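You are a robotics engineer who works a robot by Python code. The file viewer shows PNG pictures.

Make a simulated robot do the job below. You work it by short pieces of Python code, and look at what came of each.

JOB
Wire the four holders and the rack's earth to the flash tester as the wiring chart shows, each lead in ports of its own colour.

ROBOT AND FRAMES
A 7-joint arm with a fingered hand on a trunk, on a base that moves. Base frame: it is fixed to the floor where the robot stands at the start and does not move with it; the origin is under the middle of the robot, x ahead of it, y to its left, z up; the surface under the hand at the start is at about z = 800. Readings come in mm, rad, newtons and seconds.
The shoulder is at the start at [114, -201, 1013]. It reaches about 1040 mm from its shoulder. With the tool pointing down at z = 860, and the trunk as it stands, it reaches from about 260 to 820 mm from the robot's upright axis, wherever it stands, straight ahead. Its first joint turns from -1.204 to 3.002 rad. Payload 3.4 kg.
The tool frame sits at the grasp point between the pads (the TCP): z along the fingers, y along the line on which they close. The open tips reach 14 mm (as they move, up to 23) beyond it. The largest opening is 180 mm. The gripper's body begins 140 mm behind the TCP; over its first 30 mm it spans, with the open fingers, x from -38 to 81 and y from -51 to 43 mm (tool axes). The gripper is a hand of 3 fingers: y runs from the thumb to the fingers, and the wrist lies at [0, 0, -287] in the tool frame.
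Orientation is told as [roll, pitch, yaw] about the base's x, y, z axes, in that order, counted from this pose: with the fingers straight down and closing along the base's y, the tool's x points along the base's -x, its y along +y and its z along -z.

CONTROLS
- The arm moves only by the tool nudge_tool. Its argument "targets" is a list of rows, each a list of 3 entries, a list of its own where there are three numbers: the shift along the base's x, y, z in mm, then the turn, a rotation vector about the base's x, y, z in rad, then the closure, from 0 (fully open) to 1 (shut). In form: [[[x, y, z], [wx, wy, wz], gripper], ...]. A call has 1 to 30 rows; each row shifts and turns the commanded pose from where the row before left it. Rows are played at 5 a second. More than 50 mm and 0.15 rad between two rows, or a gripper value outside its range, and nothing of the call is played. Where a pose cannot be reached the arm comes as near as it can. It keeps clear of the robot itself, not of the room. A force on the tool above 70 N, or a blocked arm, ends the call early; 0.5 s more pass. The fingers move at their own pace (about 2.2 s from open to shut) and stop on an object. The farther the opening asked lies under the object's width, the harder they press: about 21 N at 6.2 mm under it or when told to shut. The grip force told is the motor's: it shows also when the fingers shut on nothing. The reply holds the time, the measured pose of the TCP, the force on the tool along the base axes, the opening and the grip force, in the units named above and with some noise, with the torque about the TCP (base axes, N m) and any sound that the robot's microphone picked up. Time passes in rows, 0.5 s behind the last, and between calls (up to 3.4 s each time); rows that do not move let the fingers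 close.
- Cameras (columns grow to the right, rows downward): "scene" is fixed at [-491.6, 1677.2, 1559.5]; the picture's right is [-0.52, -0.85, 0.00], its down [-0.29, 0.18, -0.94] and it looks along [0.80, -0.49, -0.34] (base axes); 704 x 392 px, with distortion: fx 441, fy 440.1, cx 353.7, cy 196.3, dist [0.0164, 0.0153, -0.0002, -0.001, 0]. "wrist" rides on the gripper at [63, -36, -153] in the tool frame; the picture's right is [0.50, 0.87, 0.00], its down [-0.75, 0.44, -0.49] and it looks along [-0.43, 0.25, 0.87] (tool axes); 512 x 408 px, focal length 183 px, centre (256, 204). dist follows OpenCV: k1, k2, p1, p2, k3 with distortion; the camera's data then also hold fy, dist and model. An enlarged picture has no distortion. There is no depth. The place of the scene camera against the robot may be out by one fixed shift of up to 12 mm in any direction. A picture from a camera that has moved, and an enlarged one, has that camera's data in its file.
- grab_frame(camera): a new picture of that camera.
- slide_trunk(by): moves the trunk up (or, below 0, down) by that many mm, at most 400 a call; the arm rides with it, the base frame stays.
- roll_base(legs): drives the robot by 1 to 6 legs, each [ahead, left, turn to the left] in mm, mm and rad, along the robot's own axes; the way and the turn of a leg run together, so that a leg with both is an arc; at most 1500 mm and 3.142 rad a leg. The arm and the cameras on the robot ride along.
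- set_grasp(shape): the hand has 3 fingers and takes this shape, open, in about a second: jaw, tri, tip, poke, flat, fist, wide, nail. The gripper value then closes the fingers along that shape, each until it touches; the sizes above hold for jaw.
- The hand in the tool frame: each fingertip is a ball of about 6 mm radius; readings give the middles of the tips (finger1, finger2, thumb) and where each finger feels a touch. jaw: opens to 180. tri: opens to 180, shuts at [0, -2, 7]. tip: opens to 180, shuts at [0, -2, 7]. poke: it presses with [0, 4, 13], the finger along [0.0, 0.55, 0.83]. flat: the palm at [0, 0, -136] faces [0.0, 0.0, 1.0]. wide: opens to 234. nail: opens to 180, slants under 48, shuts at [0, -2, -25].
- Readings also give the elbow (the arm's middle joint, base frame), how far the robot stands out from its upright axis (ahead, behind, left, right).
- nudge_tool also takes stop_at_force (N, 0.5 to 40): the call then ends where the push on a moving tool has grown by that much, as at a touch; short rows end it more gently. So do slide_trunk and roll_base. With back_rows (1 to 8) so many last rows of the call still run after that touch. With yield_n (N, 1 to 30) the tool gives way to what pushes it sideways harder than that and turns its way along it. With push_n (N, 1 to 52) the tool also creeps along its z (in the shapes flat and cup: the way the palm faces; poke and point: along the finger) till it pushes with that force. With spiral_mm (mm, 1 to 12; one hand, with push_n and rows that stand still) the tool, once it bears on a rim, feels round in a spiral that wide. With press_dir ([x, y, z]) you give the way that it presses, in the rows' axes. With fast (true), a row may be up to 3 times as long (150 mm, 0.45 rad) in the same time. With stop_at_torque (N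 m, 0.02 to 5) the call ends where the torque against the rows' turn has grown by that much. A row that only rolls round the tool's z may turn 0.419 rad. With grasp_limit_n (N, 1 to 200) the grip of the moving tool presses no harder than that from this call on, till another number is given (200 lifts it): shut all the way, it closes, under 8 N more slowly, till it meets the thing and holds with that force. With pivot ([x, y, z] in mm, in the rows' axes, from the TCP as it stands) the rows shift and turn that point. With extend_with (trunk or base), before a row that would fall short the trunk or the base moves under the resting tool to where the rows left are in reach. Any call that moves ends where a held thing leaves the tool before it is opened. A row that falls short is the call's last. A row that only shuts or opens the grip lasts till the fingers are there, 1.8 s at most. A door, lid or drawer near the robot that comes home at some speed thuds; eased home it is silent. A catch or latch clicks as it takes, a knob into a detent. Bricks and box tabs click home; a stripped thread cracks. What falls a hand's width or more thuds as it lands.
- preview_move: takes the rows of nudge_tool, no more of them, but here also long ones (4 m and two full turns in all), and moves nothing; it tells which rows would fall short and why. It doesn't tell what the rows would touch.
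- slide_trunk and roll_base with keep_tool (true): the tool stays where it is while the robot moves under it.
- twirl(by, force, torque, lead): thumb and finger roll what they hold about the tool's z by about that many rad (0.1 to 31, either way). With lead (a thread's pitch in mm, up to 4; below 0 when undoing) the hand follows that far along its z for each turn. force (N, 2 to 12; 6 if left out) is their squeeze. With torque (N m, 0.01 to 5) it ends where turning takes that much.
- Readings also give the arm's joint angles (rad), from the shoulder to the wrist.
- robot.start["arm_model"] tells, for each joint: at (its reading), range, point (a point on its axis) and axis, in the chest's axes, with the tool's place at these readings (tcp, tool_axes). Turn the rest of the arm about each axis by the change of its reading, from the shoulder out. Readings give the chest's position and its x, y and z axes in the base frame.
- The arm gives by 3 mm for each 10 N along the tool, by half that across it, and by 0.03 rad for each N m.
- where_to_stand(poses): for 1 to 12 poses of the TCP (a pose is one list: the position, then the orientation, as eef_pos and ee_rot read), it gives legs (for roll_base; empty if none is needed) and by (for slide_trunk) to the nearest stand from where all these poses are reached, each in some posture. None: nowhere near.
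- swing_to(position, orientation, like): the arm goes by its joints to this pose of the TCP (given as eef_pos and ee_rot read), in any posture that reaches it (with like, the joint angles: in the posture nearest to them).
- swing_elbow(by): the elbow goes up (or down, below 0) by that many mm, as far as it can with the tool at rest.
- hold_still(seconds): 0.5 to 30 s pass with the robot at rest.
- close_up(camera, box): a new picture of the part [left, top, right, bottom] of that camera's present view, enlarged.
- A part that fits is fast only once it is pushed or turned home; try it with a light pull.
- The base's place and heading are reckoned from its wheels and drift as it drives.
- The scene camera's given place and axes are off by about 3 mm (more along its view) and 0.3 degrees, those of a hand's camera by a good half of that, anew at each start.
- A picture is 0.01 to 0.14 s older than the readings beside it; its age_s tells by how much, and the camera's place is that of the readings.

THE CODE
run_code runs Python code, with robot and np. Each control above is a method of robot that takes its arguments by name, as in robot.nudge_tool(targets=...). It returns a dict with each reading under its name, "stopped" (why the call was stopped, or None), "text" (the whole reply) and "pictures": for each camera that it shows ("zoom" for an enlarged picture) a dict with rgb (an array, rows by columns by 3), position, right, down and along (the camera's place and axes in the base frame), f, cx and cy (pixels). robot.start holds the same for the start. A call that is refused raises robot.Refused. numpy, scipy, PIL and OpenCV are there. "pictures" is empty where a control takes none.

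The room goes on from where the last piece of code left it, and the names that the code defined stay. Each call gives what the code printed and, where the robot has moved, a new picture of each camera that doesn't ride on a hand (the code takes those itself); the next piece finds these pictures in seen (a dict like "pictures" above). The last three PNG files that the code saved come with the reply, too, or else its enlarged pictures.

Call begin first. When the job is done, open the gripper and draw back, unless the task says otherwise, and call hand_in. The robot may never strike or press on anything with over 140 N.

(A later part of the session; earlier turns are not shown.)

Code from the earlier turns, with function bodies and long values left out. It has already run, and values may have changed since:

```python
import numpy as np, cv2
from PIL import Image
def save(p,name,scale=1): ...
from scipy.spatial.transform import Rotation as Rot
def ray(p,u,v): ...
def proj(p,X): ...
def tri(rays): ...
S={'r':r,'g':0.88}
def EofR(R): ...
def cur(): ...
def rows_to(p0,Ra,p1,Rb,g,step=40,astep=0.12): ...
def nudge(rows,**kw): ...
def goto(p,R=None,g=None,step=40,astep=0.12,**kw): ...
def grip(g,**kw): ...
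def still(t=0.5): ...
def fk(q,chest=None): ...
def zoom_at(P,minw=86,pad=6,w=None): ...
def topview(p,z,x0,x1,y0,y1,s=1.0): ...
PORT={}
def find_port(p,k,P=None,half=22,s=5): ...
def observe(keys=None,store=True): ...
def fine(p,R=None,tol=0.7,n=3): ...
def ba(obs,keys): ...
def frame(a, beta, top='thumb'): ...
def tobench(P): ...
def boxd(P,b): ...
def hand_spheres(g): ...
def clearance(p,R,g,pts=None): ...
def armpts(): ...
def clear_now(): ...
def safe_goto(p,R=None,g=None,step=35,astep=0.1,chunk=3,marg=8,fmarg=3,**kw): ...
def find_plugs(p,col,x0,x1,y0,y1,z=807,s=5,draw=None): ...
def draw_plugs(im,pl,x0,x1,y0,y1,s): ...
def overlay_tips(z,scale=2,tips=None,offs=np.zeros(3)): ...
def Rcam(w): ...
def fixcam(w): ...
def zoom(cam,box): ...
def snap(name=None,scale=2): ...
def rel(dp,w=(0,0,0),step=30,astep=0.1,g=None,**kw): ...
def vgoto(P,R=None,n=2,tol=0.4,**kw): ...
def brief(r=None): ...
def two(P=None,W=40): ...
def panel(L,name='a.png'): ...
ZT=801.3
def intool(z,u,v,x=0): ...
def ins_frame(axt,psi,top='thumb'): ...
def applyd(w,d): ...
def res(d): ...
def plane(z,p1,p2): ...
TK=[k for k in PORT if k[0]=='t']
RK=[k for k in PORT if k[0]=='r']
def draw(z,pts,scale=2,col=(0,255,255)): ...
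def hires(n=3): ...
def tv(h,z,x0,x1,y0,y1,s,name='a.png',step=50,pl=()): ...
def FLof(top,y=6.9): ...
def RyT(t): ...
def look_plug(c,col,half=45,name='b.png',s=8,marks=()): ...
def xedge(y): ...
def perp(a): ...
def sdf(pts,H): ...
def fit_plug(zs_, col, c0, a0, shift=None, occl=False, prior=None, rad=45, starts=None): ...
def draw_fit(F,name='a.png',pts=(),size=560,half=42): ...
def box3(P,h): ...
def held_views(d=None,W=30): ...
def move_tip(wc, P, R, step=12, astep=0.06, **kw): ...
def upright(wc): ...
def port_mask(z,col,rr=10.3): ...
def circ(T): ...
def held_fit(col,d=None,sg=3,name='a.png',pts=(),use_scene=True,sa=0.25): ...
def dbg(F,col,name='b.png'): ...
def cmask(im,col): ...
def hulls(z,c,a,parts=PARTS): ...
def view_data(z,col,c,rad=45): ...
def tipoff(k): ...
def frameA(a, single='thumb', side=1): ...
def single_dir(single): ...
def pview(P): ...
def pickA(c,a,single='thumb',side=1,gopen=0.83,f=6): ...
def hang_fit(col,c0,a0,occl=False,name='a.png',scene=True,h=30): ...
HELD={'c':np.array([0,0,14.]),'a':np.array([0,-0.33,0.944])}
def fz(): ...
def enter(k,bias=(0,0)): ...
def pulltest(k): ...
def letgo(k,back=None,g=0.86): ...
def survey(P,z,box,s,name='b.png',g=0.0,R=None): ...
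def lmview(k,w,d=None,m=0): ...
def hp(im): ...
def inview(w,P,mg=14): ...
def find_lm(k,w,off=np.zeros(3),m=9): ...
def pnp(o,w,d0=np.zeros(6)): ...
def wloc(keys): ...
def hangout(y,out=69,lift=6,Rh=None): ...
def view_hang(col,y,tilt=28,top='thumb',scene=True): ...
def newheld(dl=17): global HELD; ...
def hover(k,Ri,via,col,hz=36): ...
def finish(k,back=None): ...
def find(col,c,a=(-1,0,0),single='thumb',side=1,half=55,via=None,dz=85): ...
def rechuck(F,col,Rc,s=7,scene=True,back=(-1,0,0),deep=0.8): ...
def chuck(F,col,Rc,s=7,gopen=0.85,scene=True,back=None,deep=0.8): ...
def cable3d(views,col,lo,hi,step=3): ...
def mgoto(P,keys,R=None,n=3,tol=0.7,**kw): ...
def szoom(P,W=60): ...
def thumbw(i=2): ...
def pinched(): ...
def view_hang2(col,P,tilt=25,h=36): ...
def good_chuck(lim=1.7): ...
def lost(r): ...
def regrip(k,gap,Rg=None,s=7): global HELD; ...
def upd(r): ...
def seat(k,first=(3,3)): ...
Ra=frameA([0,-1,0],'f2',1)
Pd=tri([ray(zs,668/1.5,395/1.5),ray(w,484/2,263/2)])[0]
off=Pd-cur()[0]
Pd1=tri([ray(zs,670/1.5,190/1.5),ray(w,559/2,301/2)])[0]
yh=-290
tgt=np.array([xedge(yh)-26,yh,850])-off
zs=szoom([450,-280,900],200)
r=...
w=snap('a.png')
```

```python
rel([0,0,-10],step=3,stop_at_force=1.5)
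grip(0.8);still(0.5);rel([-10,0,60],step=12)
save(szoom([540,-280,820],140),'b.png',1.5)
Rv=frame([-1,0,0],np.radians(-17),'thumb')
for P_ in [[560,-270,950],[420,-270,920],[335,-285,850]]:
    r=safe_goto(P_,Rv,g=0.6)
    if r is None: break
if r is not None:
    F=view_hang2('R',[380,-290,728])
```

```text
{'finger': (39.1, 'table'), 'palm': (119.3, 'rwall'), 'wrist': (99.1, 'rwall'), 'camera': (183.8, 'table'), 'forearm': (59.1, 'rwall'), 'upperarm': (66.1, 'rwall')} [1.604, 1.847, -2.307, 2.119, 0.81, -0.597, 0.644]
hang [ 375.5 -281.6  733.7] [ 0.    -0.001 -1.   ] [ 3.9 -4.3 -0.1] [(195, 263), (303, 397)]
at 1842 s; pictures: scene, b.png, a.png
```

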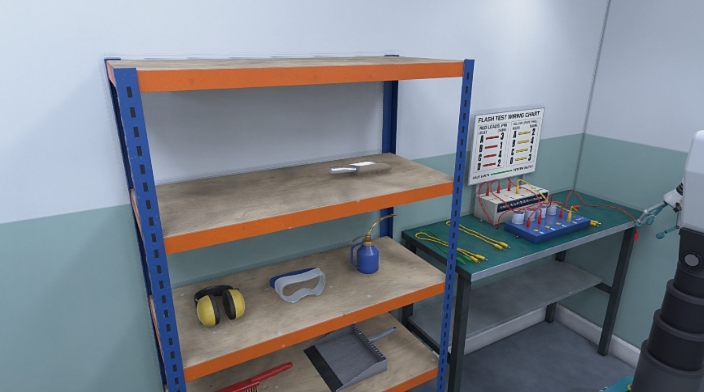

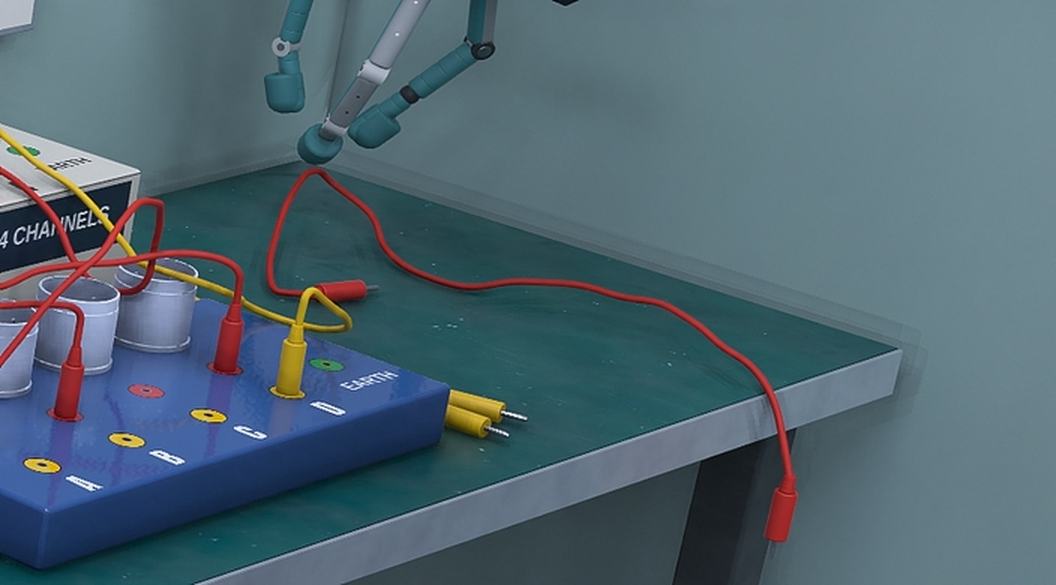

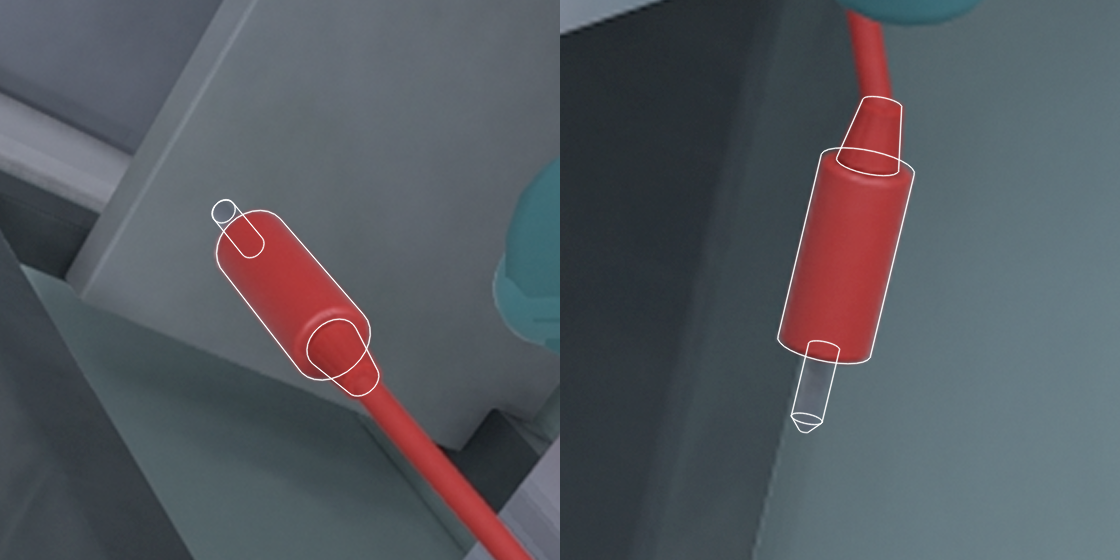

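```python
Rc=frame([-1,0,0],np.radians(-32),'thumb')
F=chuck(F,'R',Rc,deep=2.0);print(clear_now(),S['r']['joint angles'])
save(szoom([540,-280,820],140),'b.png',1.5)
```

```text
plan {'finger': (9.0, 'table'), 'palm': (90.8, 'table'), 'wrist': (105.3, 'rwall'), 'camera': (132.4, 'table')}
hang [ 374.2 -282.2  735.8] [-0.011  0.002 -1.   ] [ 1.9 -2.9 -0.1] [(233, 338), (85, 164)]
hang [ 375.4 -282.9  734.1] [-0.004 -0.    -1.   ] [ 3.  -3.7 -0.2] [(204, 323), (262, 395)]
at [ 0.2 -0.   0.6]
time: 1860.0 | eef_pos: [374.1, -285.1, 748.4] | ee_rot: [0.554, 0.005, -1.575] | force: [-0.5, -0.4, -0.4] | mean force: [0.1, 0.0, 0.1] | torque: [0.03, 0.01, -0.04] | width: 10.8 | grip_force: 13.8 | fingertips: [[9.4, 5.2, 5.5], [-8.7, 5.1, 6.1], [0.0, -7.3, 5.9]] | touch: [[5.9, 4.4, 5.4], [-6.6, 4.3, 5.3], [-0.7, -3.6, 6.1]]
chuck ok False [0.4 2.2] 9.5
hang [ 375.5 -283.1  734. ] [ 0.013 -0.003 -1.   ] [ 1.4 -3.8 -0.2] [(191, 324), (252, 393)]
at [ 0.1  0.1 -0.6]
time: 1866.0 | eef_pos: [373.0, -283.5, 747.8] | ee_rot: [0.56, 0.002, -1.573] | force: [-0.5, 0.3, -0.6] | mean force: [0.12, 0.3, 0.35] | torque: [-0.01, -0.04, 0.01] | width: 11.6 | grip_force: 14.3 | fingertips: [[8.2, 5.4, 6.2], [-9.8, 5.1, 6.1], [0.0, -7.7, 4.9]] | touch: [[5.7, 4.1, 5.9], [-6.4, 3.8, 5.6], [0.0, -4.4, 5.9]]
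chuck ok False [-0.7  1.9] 9.6
hang [ 374.8 -283.9  733.1] [ 0.004 -0.007 -1.   ] [ 1.4 -4.5 -0.2] [(200, 323), (253, 394)]
at [0.4 0.7 0. ]
time: 1870.5 | eef_pos: [373.0, -283.5, 747.8] | ee_rot: [0.56, 0.002, -1.573] | force: [0.0, 0.2, 0.6] | mean force: [-0.24, 0.36, -0.1] | torque: [0.0, -0.02, 0.02] | width: 11.1 | grip_force: 14.3 | fingertips: [[8.3, 5.0, 5.5], [-10.1, 5.2, 6.1], [-0.1, -9.0, 6.5]] | touch: [[4.0, 3.9, 5.3], [-6.3, 3.4, 5.5], [0.5, -5.1, 7.4]]
chuck ok True [-0.9  1. ] 10.1
{'finger': (10.7, 'table'), 'palm': (90.5, 'table'), 'wrist': (103.2, 'rwall'), 'camera': (131.7, 'table'), 'forearm': (52.4, 'rwall'), 'upperarm': (59.4, 'rwall')} [1.527, 1.621, -2.538, 1.81, -0.089, -0.213, 1.613]
at 1871 s; pictures: scene, c.png, b.png
```

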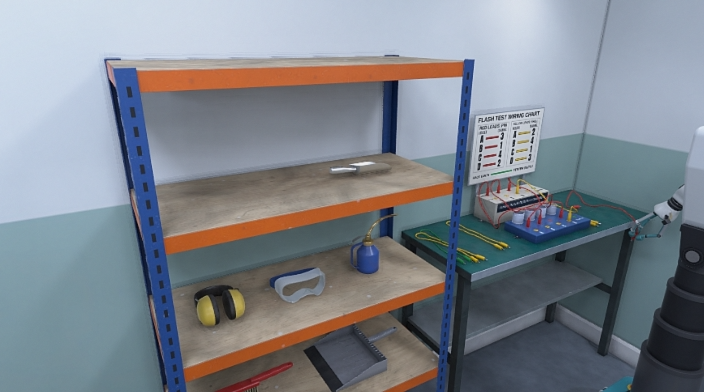

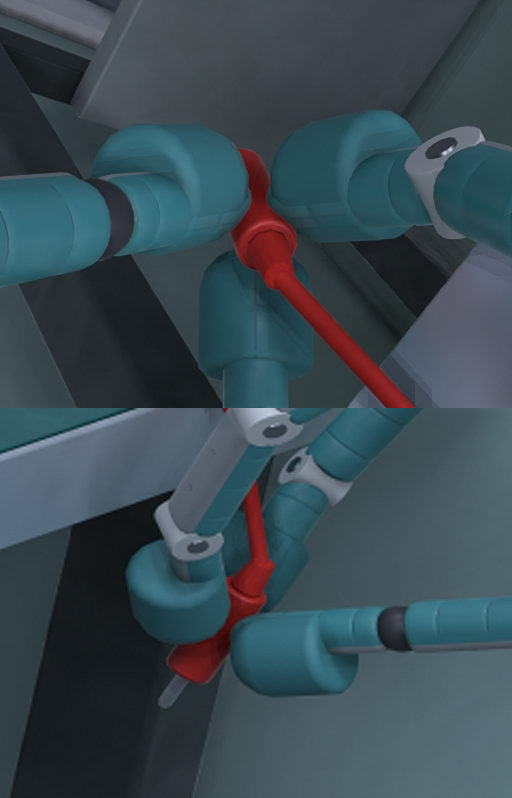

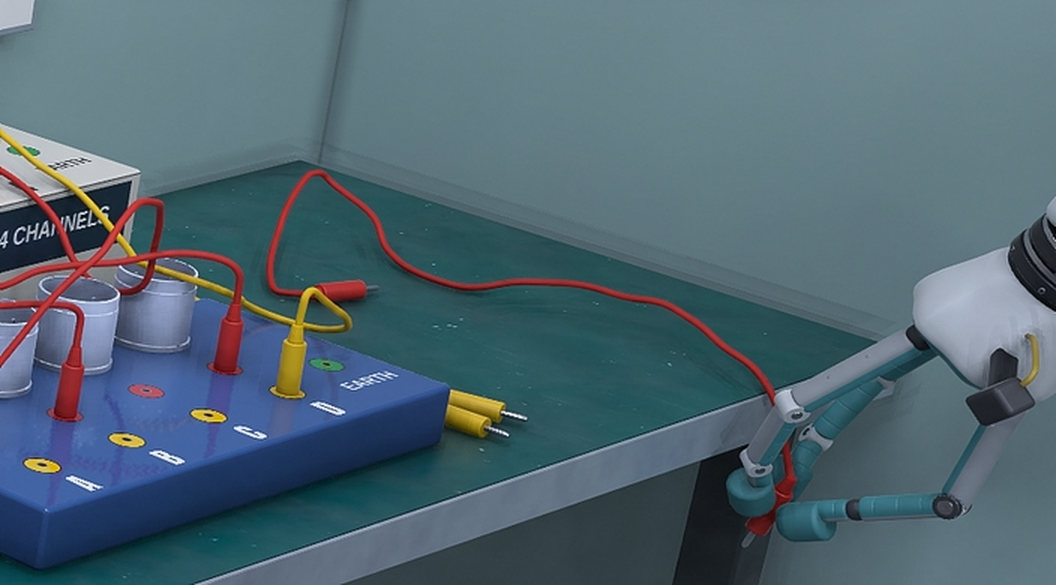

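```python
newheld(12);still(0.5)
F=held_fit('R',None,sg=3,name='a.png')
print('delta',np.degrees(np.arcsin(-HELD['a'][1])))
for dl in (4,7,10,13):
    a_=np.array([0,-np.sin(np.radians(dl)),np.cos(np.radians(dl))]);R_=ins_frame(a_,0.0);P_=PORT['tR4']+[0,0,-16]-R_@(np.array([0,0,13.])+29*a_)
    print(dl,clearance(P_,R_,0.86))
```

```text
held c [-0.72 -0.38 13.25] a [-0.002 -0.23   0.973] tip [-0.79 -7.04 41.47] circ [-0.9  1. ] world a [ 0.323 -0.002 -0.947] sh [ 0.17 -4.2  -0.09] [(188, 487), (121, 303)]
delta 13.271482532651461
4 {'finger': (0.7, 'chart'), 'palm': (-4.5, 'chart'), 'wrist': (-16.0, 'chart'), 'camera': (61.7, 'chart')}
7 {'finger': (5.1, 'chart'), 'palm': (4.8, 'chart'), 'wrist': (-0.4, 'chart'), 'camera': (70.5, 'chart')}
10 {'finger': (9.5, 'chart'), 'palm': (14.0, 'chart'), 'wrist': (15.2, 'chart'), 'camera': (79.2, 'chart')}
13 {'finger': (11.4, 'chart'), 'palm': (23.1, 'chart'), 'wrist': (30.6, 'chart'), 'camera': (87.6, 'chart')}
at 1871 s; pictures: scene, a.png
```

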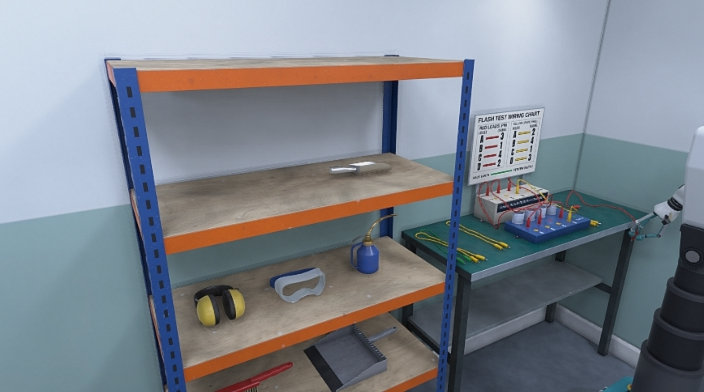

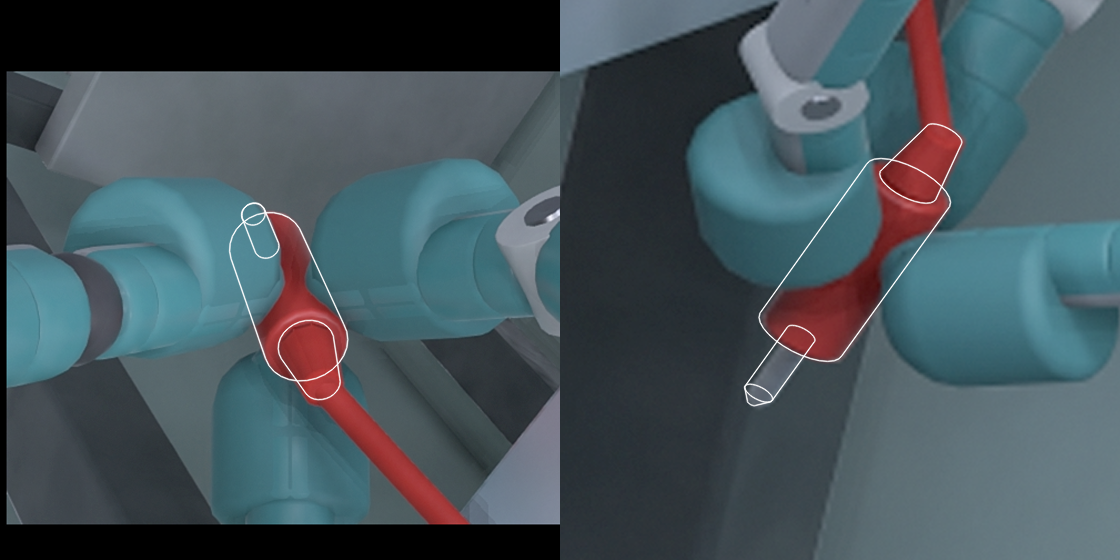

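```python
def trunk_up():
    for l in S['r']['text'].split('\n'):
        if l.startswith('trunk travel'): return eval(l.split(':')[1])[1]
def set_trunk(up_left):
    by=trunk_up()-up_left
    if abs(by)>12: upd(robot.slide_trunk(by=float(by),keep_tool=True))
def find_dangle(col,L=(430,570)):
    p=cur()[0];c=p+[35,0,-(L[0]+L[1])/2]
    zw=zoom_at(box3(c,95));zs=szoom(c,110)
    Q=cable3d([zw,zs],col,[p[0]-70,p[1]-110,max(p[2]-L[1],ZT+16)],[p[0]+130,p[1]+110,p[2]-L[0]],step=3)
    if len(Q)==0: print('no dangle');return None
    zl=np.percentile(Q[:,2],2);q=Q[Q[:,2]<zl+28];P=np.array([np.median(q[:,0]),np.median(q[:,1]),zl+17])
    ims=[]
    for z in (zw,zs):
        im=np.ascontiguousarray(z['rgb']).astype(np.uint8).copy();uv=proj(z,P);cv2.circle(im,tuple(int(t) for t in uv),14,(0,255,255),1);ims.append(cv2.resize(im,(int(im.shape[1]*408/im.shape[0]),408)))
    Image.fromarray(np.hstack(ims)).save('a.png');print('dangle',P.round(0),(P-p).round(0),len(Q));return P-p
print(trunk_up())
newheld(15);Ri=ins_frame(HELD['a'],0.0)
r=rel([-16,0,10],step=6,stop_at_force=3);r=rel([-10,0,40],step=10,stop_at_force=3)
for P_ in [[350,-275,870],[420,-260,1030],[540,-235,1200]]:
    r=safe_goto(P_,Ri,step=16)
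    if r is None: break
if r is not None:
    set_trunk(80)
    r=safe_goto([560,-220,1375],Ri,step=11);still(1.5);good_chuck()
    off=find_dangle('R')
save(szoom([480,-180,1060],330),'b.png',1.5)
```

```text
149.0
chuck ok False [-0.7  1.9] 9.5
dangle [ 590. -223.  834.] [  32.   -5. -542.] 751
at 1906 s; pictures: scene, a.png, b.png
```

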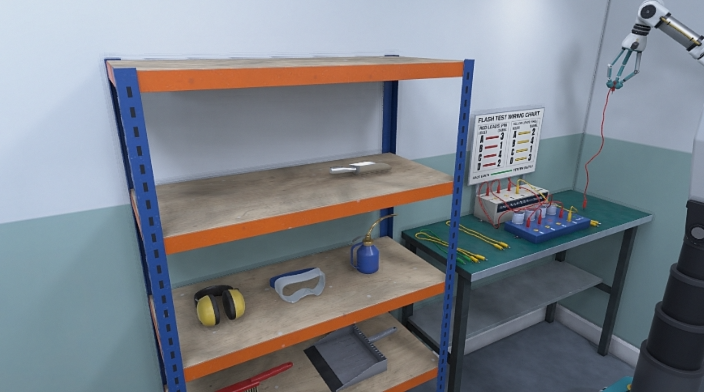

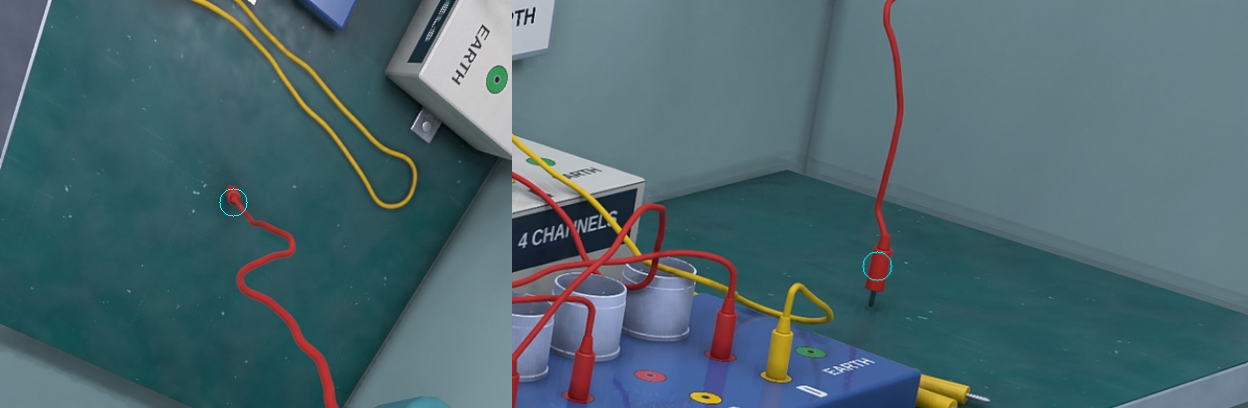

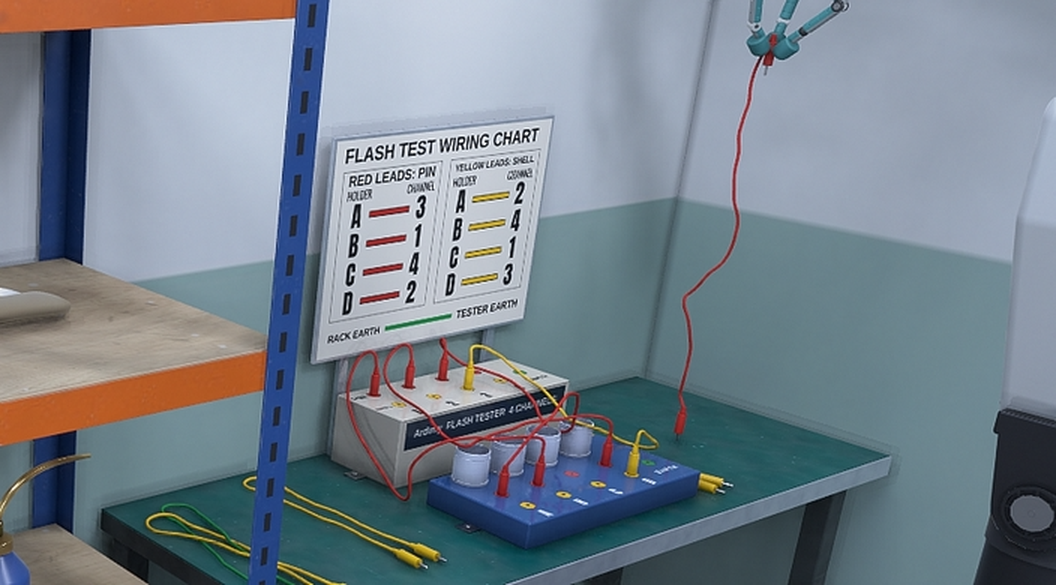

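```python
def hang_dangle(off,yh,zhang=722):
    tgt=np.array([xedge(yh)-26,yh,846])-off;print('tgt',tgt.round(0))
    p=cur()[0]
    if tgt[2]>p[2]+3: safe_goto([p[0],p[1],tgt[2]],Ri,step=8)
    r=safe_goto(tgt,Ri,step=8,chunk=15)
    if r is None:
        set_trunk(25);r=safe_goto(tgt,Ri,step=8,chunk=15)
    if r is None: return None
    still(1.2)
    r=safe_goto(tgt+[4,0,zhang-846],Ri,step=11,chunk=10)
    return r
def arc_to(E,Pend,n=4,Rr=None):
    p=cur()[0];E=np.array(E,float);v0=p-E;v1=np.array(Pend)-E;r0,r1=np.linalg.norm(v0),np.linalg.norm(v1);print('radii',r0.round(0),r1.round(0))
    for t in np.linspace(0,1,n+2)[1:-1]:
        v=v0/r0*(1-t)+v1/r1*t;P=E+v/np.linalg.norm(v)*(r0*(1-t)+r1*t)
        r=safe_goto(P,Ri if Rr is None else Rr,step=12,chunk=10)
        if r is None: return None
        if P[2]<1260 and trunk_up()<130: set_trunk(170)
    return r
yh=-200
r=hang_dangle(off,yh)
if r is not None: r=arc_to([xedge(yh),yh,801],[768,23,985])
good_chuck();print(cur()[0],clear_now(),trunk_up());still(0.8)
save(szoom([560,-60,940],280),'b.png',1.5)
snap('a.png')
```

```text
tgt [ 341. -195. 1388.]
radii 466.0 469.0
chuck ok False [-0.8  2.5] 9.5
[ 719.9    3.2 1072.8] {'finger': (58.4, 'chart'), 'palm': (71.0, 'chart'), 'wrist': (106.7, 'chart'), 'camera': (135.4, 'chart'), 'forearm': (117.7, 'chart'), 'upperarm': (264.8, 'rwall')} 170.0
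at 1942 s; pictures: scene, b.png, a.png
```

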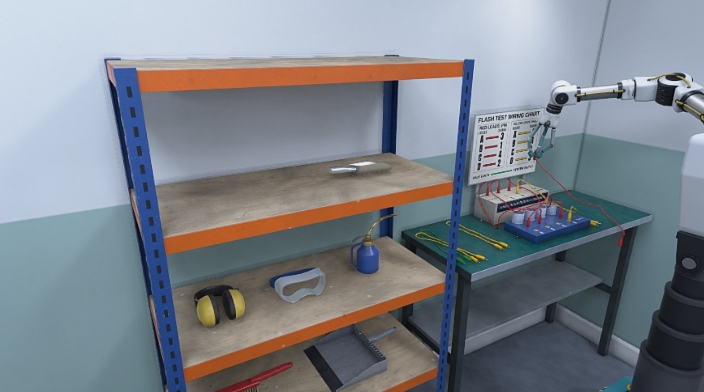

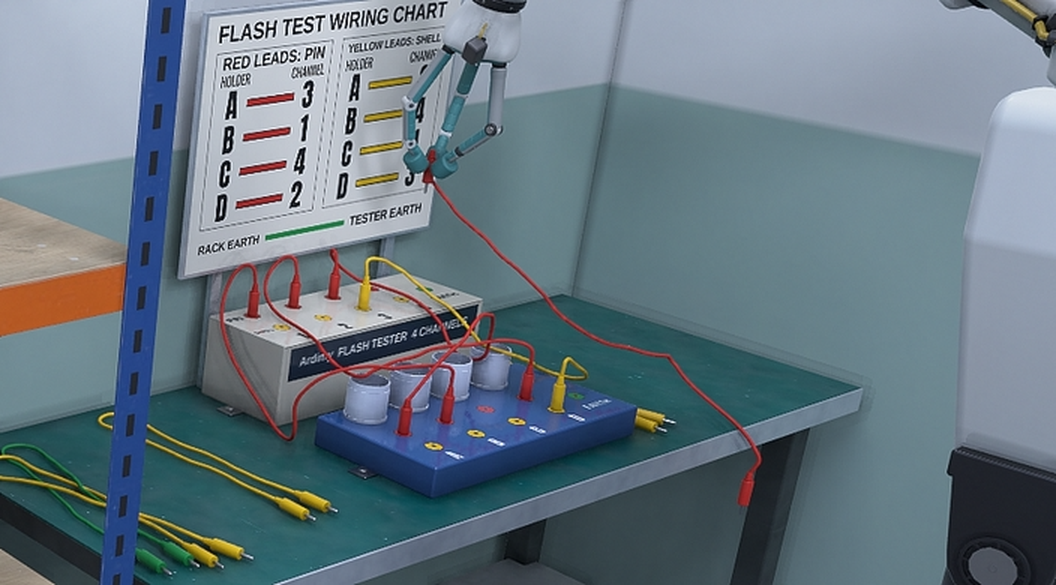

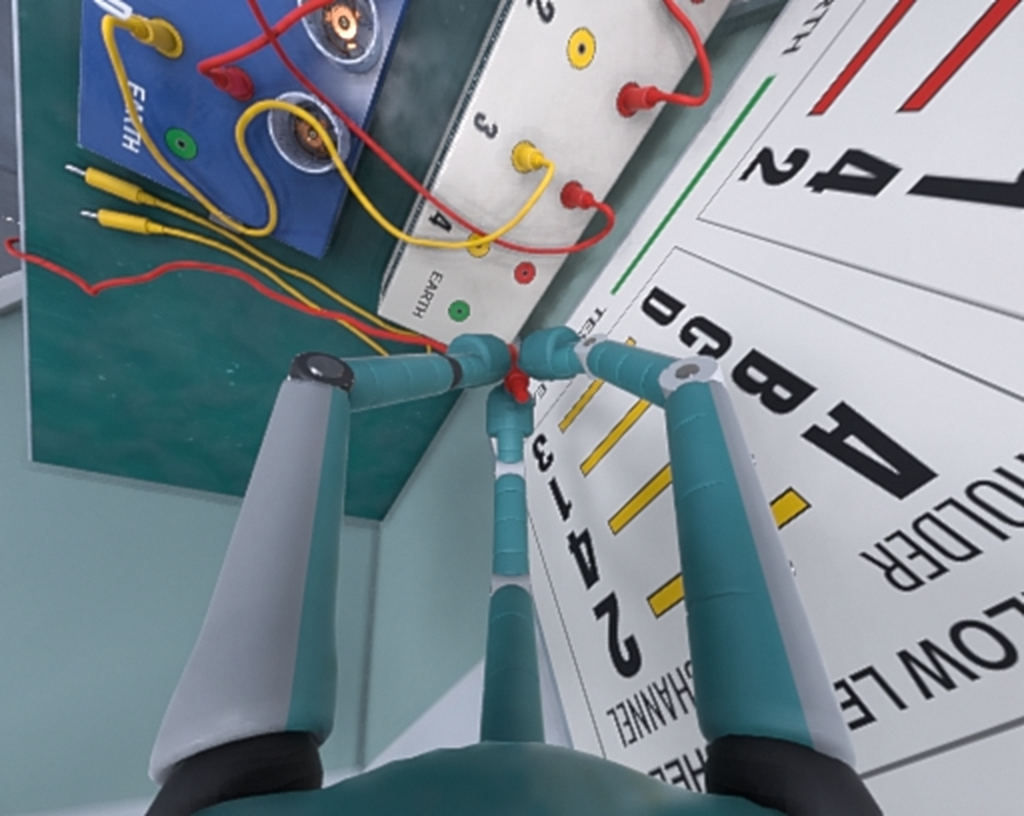

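```python
F=hover('tR4',Ri,[],'R');good_chuck()
```

```text
time: 1946.3 | eef_pos: [763.0, 22.2, 981.7] | ee_rot: [0.261, 0.002, -1.565] | force: [-0.3, -0.3, -0.4] | mean force: [-0.11, -0.33, -0.73] | torque: [0.01, 0.02, -0.01] | width: 11.4 | grip_force: 13.7 | fingertips: [[8.3, 5.0, 5.5], [-9.9, 4.4, 6.7], [-0.5, -6.9, 5.3]] | touch: [[4.5, 3.7, 6.5], [-7.5, 4.0, 6.6], [-0.3, -4.3, 6.1]]
{'finger': (15.7, 'chart'), 'palm': (28.7, 'chart'), 'wrist': (40.2, 'chart'), 'camera': (93.1, 'chart'), 'forearm': (51.8, 'chart'), 'upperarm': (312.9, 'rwall')}
[ 6.940e-01 -2.551e+00  1.970e-01  1.000e-03  1.000e-03  1.000e-03] (3, 0.19)
held c [-0.58  0.51 11.81] a [ 0.019 -0.235  0.972] tip [-2.0e-02 -6.3e+00  4.0e+01] circ [-0.7  2.5] world a [ 0.021  0.022 -1.   ] sh [ 0.49 -0.64 -0.1 ] [(171, 397), (133, 383)]
tip-port [ 0.7 -1.  39.1]
chuck ok False [-0.7  2.5] 9.4
at 1946 s; pictures: scene, a.png, b.png
```

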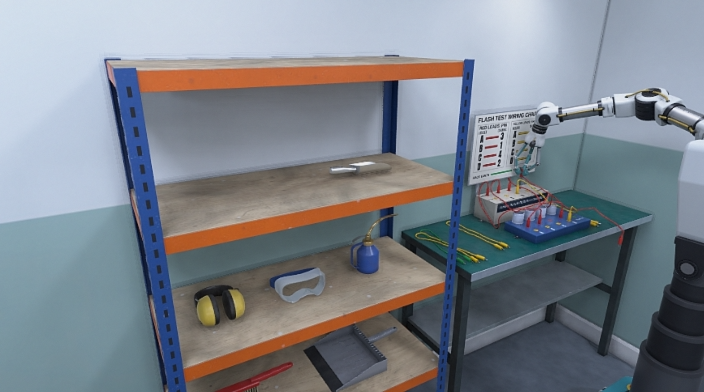

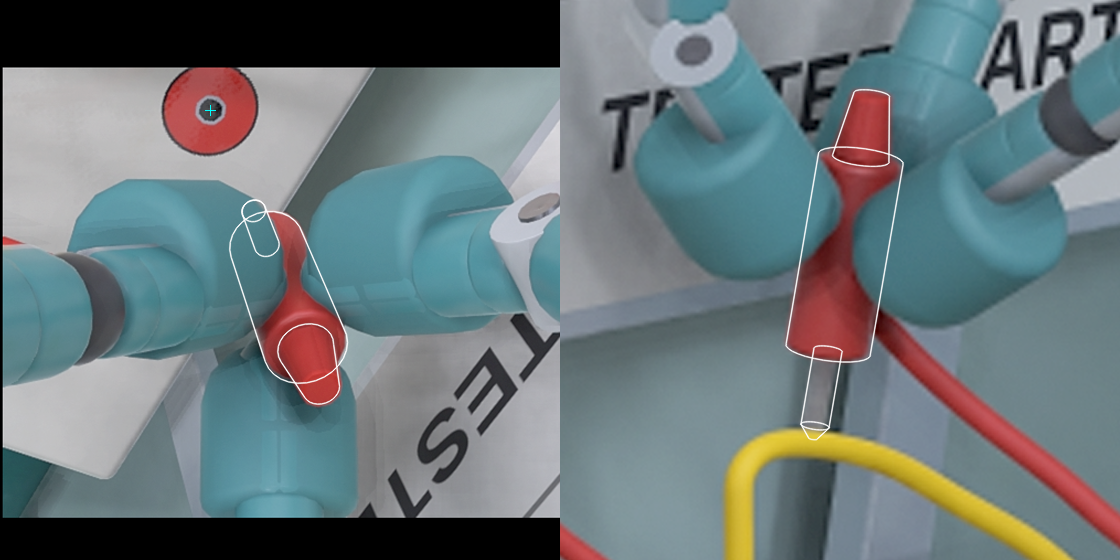

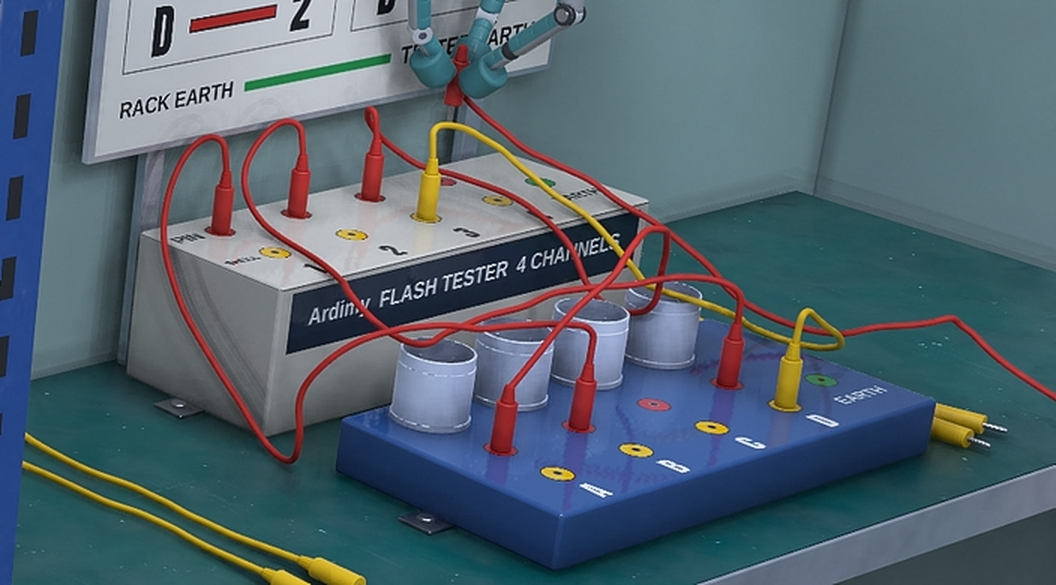

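```python
ok=finish('tR4');print(clear_now())
```

```text
hover [0.2  0.35 2.6 ] (2, 0.08) tilt 2.0
STOP: stopped in row 10: the force on the tool changed by as much as was ask
enter [ 0.17  0.34 -5.3 ] (2, 0.14) f 0.18
NOTE: heard: snap
seat [(-5.8, 3.7, 2.6), (-8.7, 4.1, 2.6), (-9.5, 6.2, 2.6), (-10.2, 7.6, 3.1), (-11.3, 9.6, 3.0), (-12.0, 11.4, 3.0), (-15.8, 10.1, 3.2), (-16.0, 12.0, 2.6)] [  0.6   0.3 -16. ]
time: 1966.0 | eef_pos: [763.0, 24.5, 927.0] | ee_rot: [0.25, -0.021, -1.567] | force: [-1.7, -0.9, 11.8] | mean force: [-1.4, -0.52, 12.02] | torque: [-0.05, -0.03, 0.0] | width: 12.0 | grip_force: 13.8 | fingertips: [[7.2, 5.3, 6.0], [-9.9, 4.8, 5.6], [-0.9, -6.3, 3.8]] | touch: [[3.9, 5.3, 6.8], [-6.8, 3.4, 6.1], [0.8, -2.3, 5.6]]
pull [8.0, 4.0, 3.1, 0.4, -0.7, -2.9] [ -0.1   0.  -14.6]
holds True
{'finger': (63.5, 'chart'), 'palm': (77.3, 'chart'), 'wrist': (89.8, 'chart'), 'camera': (142.0, 'chart'), 'forearm': (101.8, 'chart'), 'upperarm': (276.9, 'rwall')}
at 1982 s; pictures: scene, a.png, b.png
```

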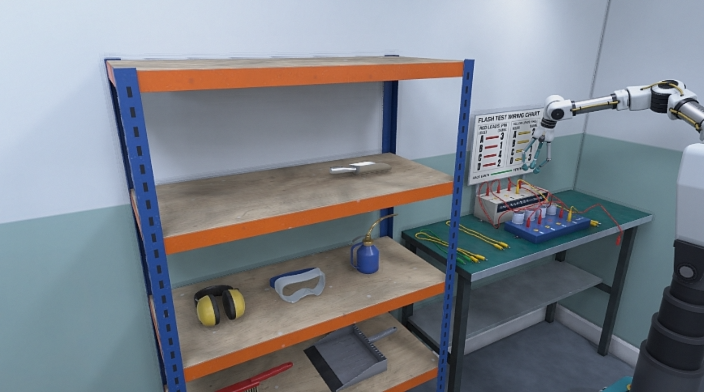

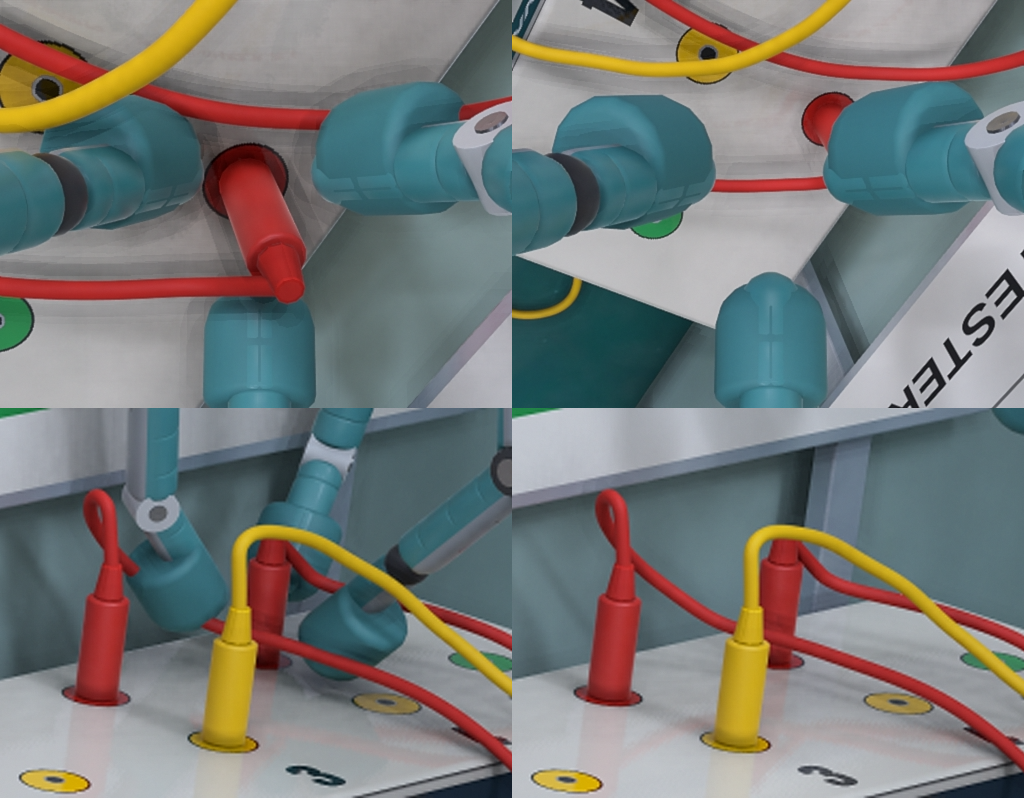

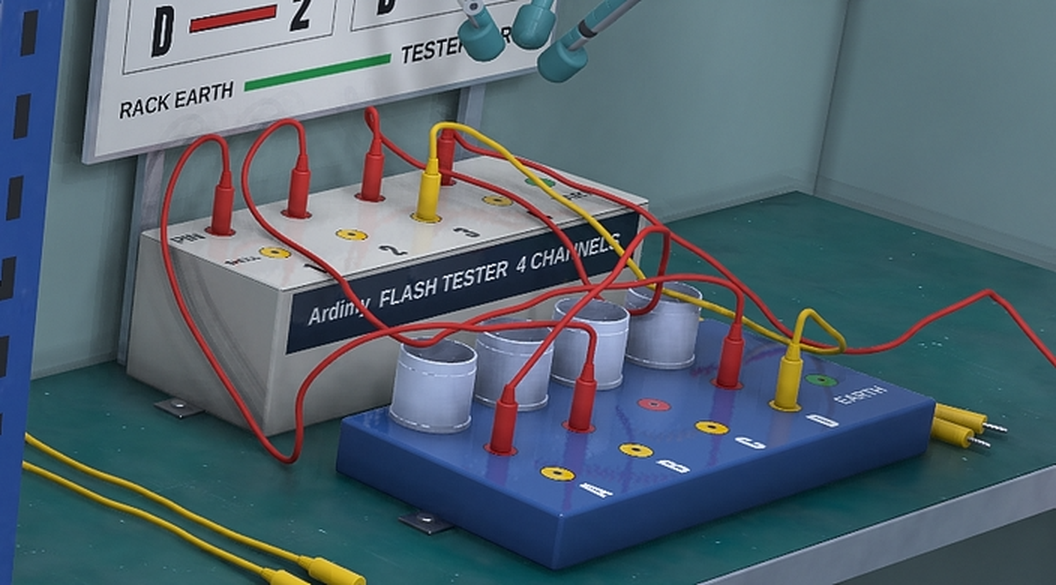

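```python
Rv=frame([-1,0,0],np.radians(-17),'thumb')
for P_ in [[520,-60,1040],[400,-150,950],[335,-165,850]]:
    r=safe_goto(P_,Rv,g=0.6)
    if r is None: break
if r is not None:
    F=view_hang2('R',[388,-162,730])
save(szoom([420,-150,780],90),'b.png',1.5)
```

```text
{'finger': (32.3, 'table'), 'palm': (143.4, 'table'), 'wrist': (224.9, 'rwall'), 'camera': (180.4, 'table'), 'forearm': (53.8, 'rwall'), 'upperarm': (60.8, 'rwall')} [1.651, 1.71, -2.477, 2.328, 0.428, -0.756, 1.131]
hang [ 391.4 -174.9  731. ] [ 0.005  0.009 -1.   ] [ 3.4 -4.4 -0.2] [(188, 251), (313, 407)]
at 1994 s; pictures: scene, a.png, b.png
```

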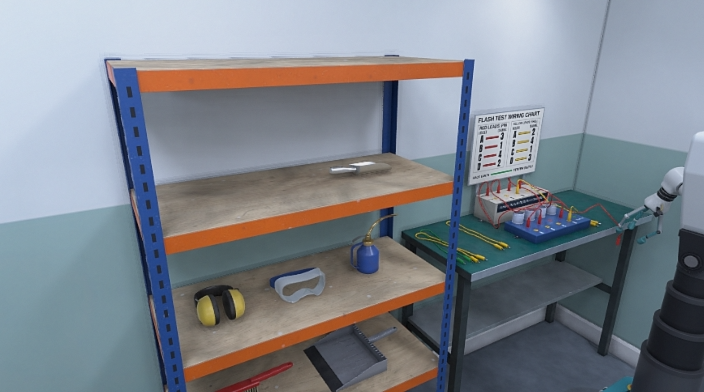

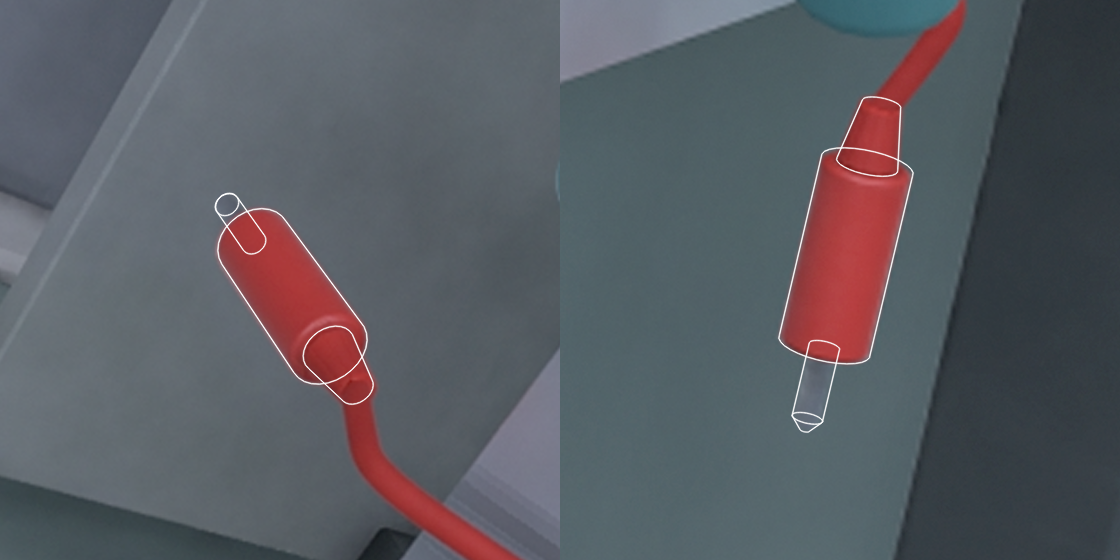

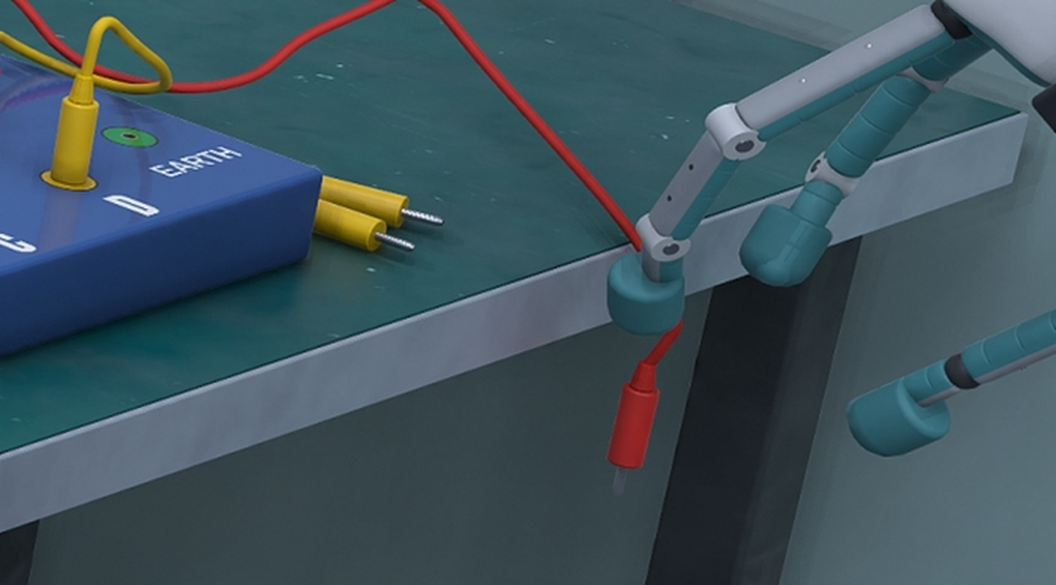

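```python
Rc=frame([-1,0,0],np.radians(-38),'thumb')
F=chuck(F,'R',Rc,deep=1.8,gopen=0.85);print(clear_now(),S['r']['joint angles'])
```

```text
plan {'finger': (-1.8, 'table'), 'palm': (84.6, 'table'), 'wrist': (182.7, 'table'), 'camera': (125.7, 'table')}
hang [ 393.4 -174.7  730.9] [-0.057  0.031 -0.998] [ 5.  -4.  -0.1] [(231, 350), (82, 175)]
hang [ 392.7 -174.5  730.9] [ 0.032 -0.031 -0.999] [ 4.2 -4.6 -0.2] [(195, 328), (239, 395)]
STOP: stopped in row 1: the force on the tool changed by as much as was aske
at [ 1.5 -0.4  0.1]
time: 2009.4 | eef_pos: [391.4, -175.7, 743.5] | ee_rot: [0.662, 0.001, -1.569] | force: [0.4, 0.3, 0.1] | mean force: [-0.25, -0.39, 0.44] | torque: [0.01, -0.01, 0.0] | width: 10.2 | grip_force: 13.8 | fingertips: [[7.7, 5.0, 6.3], [-11.2, 5.4, 7.6], [0.2, -5.8, 6.3]] | touch: [[4.3, 3.8, 6.0], [-6.2, 4.8, 5.8], [-1.4, -3.1, 6.3]]
chuck ok False [-1.8  3.6] 9.6
hang [ 391.4 -183.   731.3] [ 0.25  -0.002 -0.968] [ 3.6 -4.4 -0.1] [(188, 311), (214, 378)]
at [-0.3  0.   0.4]
time: 2019.4 | eef_pos: [387.2, -183.8, 745.2] | ee_rot: [0.667, -0.001, -1.568] | force: [-0.2, 0.1, -0.2] | mean force: [0.21, 0.06, -0.15] | torque: [-0.02, 0.01, -0.02] | width: 11.5 | grip_force: 14.0 | fingertips: [[8.8, 5.2, 5.9], [-9.3, 4.9, 6.1], [-0.3, -8.5, 5.8]] | touch: [[4.6, 4.4, 5.8], [-6.4, 4.2, 6.6], [-0.1, -5.2, 6.2]]
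chuck ok True [-0.2  1.3] 9.8
{'finger': (1.5, 'table'), 'palm': (85.4, 'table'), 'wrist': (183.7, 'table'), 'camera': (126.3, 'table'), 'forearm': (56.1, 'rwall'), 'upperarm': (63.1, 'rwall')} [1.484, 1.555, -2.548, 1.988, -0.422, -0.468, 1.958]
at 2019 s; pictures: scene, c.png
```

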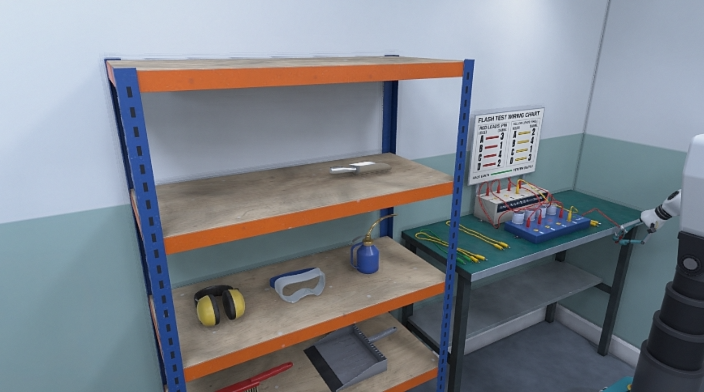

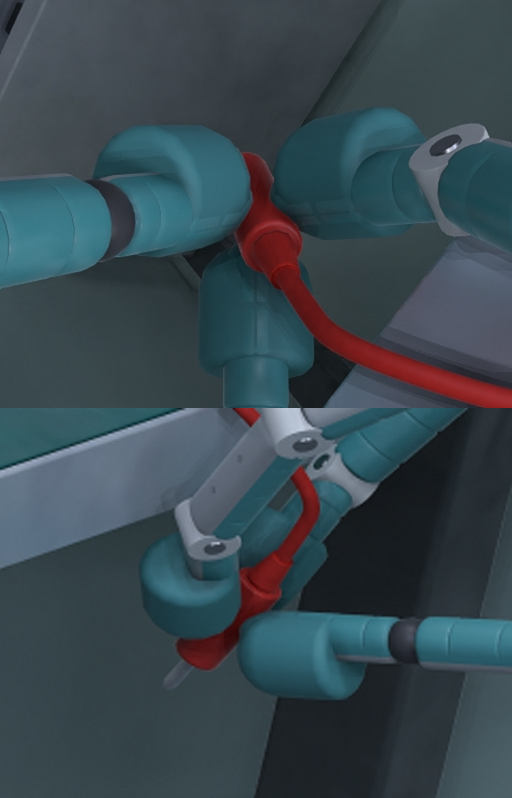

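```python
def hover(k,Ri,via,col,hz=36,direct=False):
    for P in via:
        r=safe_goto(P,Ri,step=22)
        if r is None: return None
    if not direct:
        r=safe_goto(PORT[k]+[-8,0,85]-Ri@HELD['tip'],Ri,step=20)
        if r is None: return None
    r=safe_goto(PORT[k]+[0,0,hz]-Ri@HELD['tip'],Ri,step=10)
    if r is None: return None
    still(0.8);brief();print(clear_now())
    if lost(S['r']): print('LOST');return None
    wc,d,q=wloc(TK if k[0]=='t' else RK);print(d.round(3),q)
    F=held_fit(col,d,sg=0.4,name='a.png',pts=[PORT[k]]);print('tip-port',(F['c']+29*F['a']-PORT[k]).round(1))
    save(szoom([630,max(100,min(300,PORT[k][1]+60)),880],150),'b.png',1.5)
    return F
newheld(14);Ri=ins_frame(HELD['a'],0.0)
r=rel([-16,0,2],step=6,stop_at_force=3);r=rel([-8,0,45],step=10,stop_at_force=3)
F=hover('rRC',Ri,[[365,-175,868],[440,-130,1020],[490,20,1130],[485,96,1080],[470,96,915]],'R',hz=32,direct=True);good_chuck()
```

```text
time: 2048.1 | eef_pos: [535.8, 96.2, 912.0] | ee_rot: [0.244, 0.002, -1.573] | force: [0.4, -0.2, 0.3] | mean force: [0.07, -0.18, -0.16] | torque: [0.0, 0.03, 0.01] | width: 10.9 | grip_force: 14.1 | fingertips: [[8.1, 4.6, 5.7], [-9.7, 4.4, 6.1], [-0.2, -9.3, 5.8]] | touch: [[5.3, 3.2, 5.8], [-6.2, 3.2, 6.2], [0.3, -5.5, 6.7]]
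{'finger': (32.7, 'holders'), 'palm': (148.3, 'holders'), 'wrist': (249.6, 'holders'), 'camera': (179.3, 'holders'), 'forearm': (180.1, 'rwall'), 'upperarm': (187.1, 'rwall')}
[ 3.300e-01 -2.644e+00 -2.460e-01  0.000e+00 -0.000e+00 -2.000e-03] (4, 0.21)
held c [-0.26  0.02 10.08] a [-0.035 -0.118  0.992] tip [-1.26 -3.41 38.86] circ [-0.8  0.5] world a [ 0.125 -0.033 -0.992] sh [ 0.23 -0.79 -0.12] [(158, 506), (134, 482)]
tip-port [ 4.3 -2.7 34.7]
chuck ok True [-0.8  0.5] 9.8
at 2048 s; pictures: scene, a.png, b.png
```

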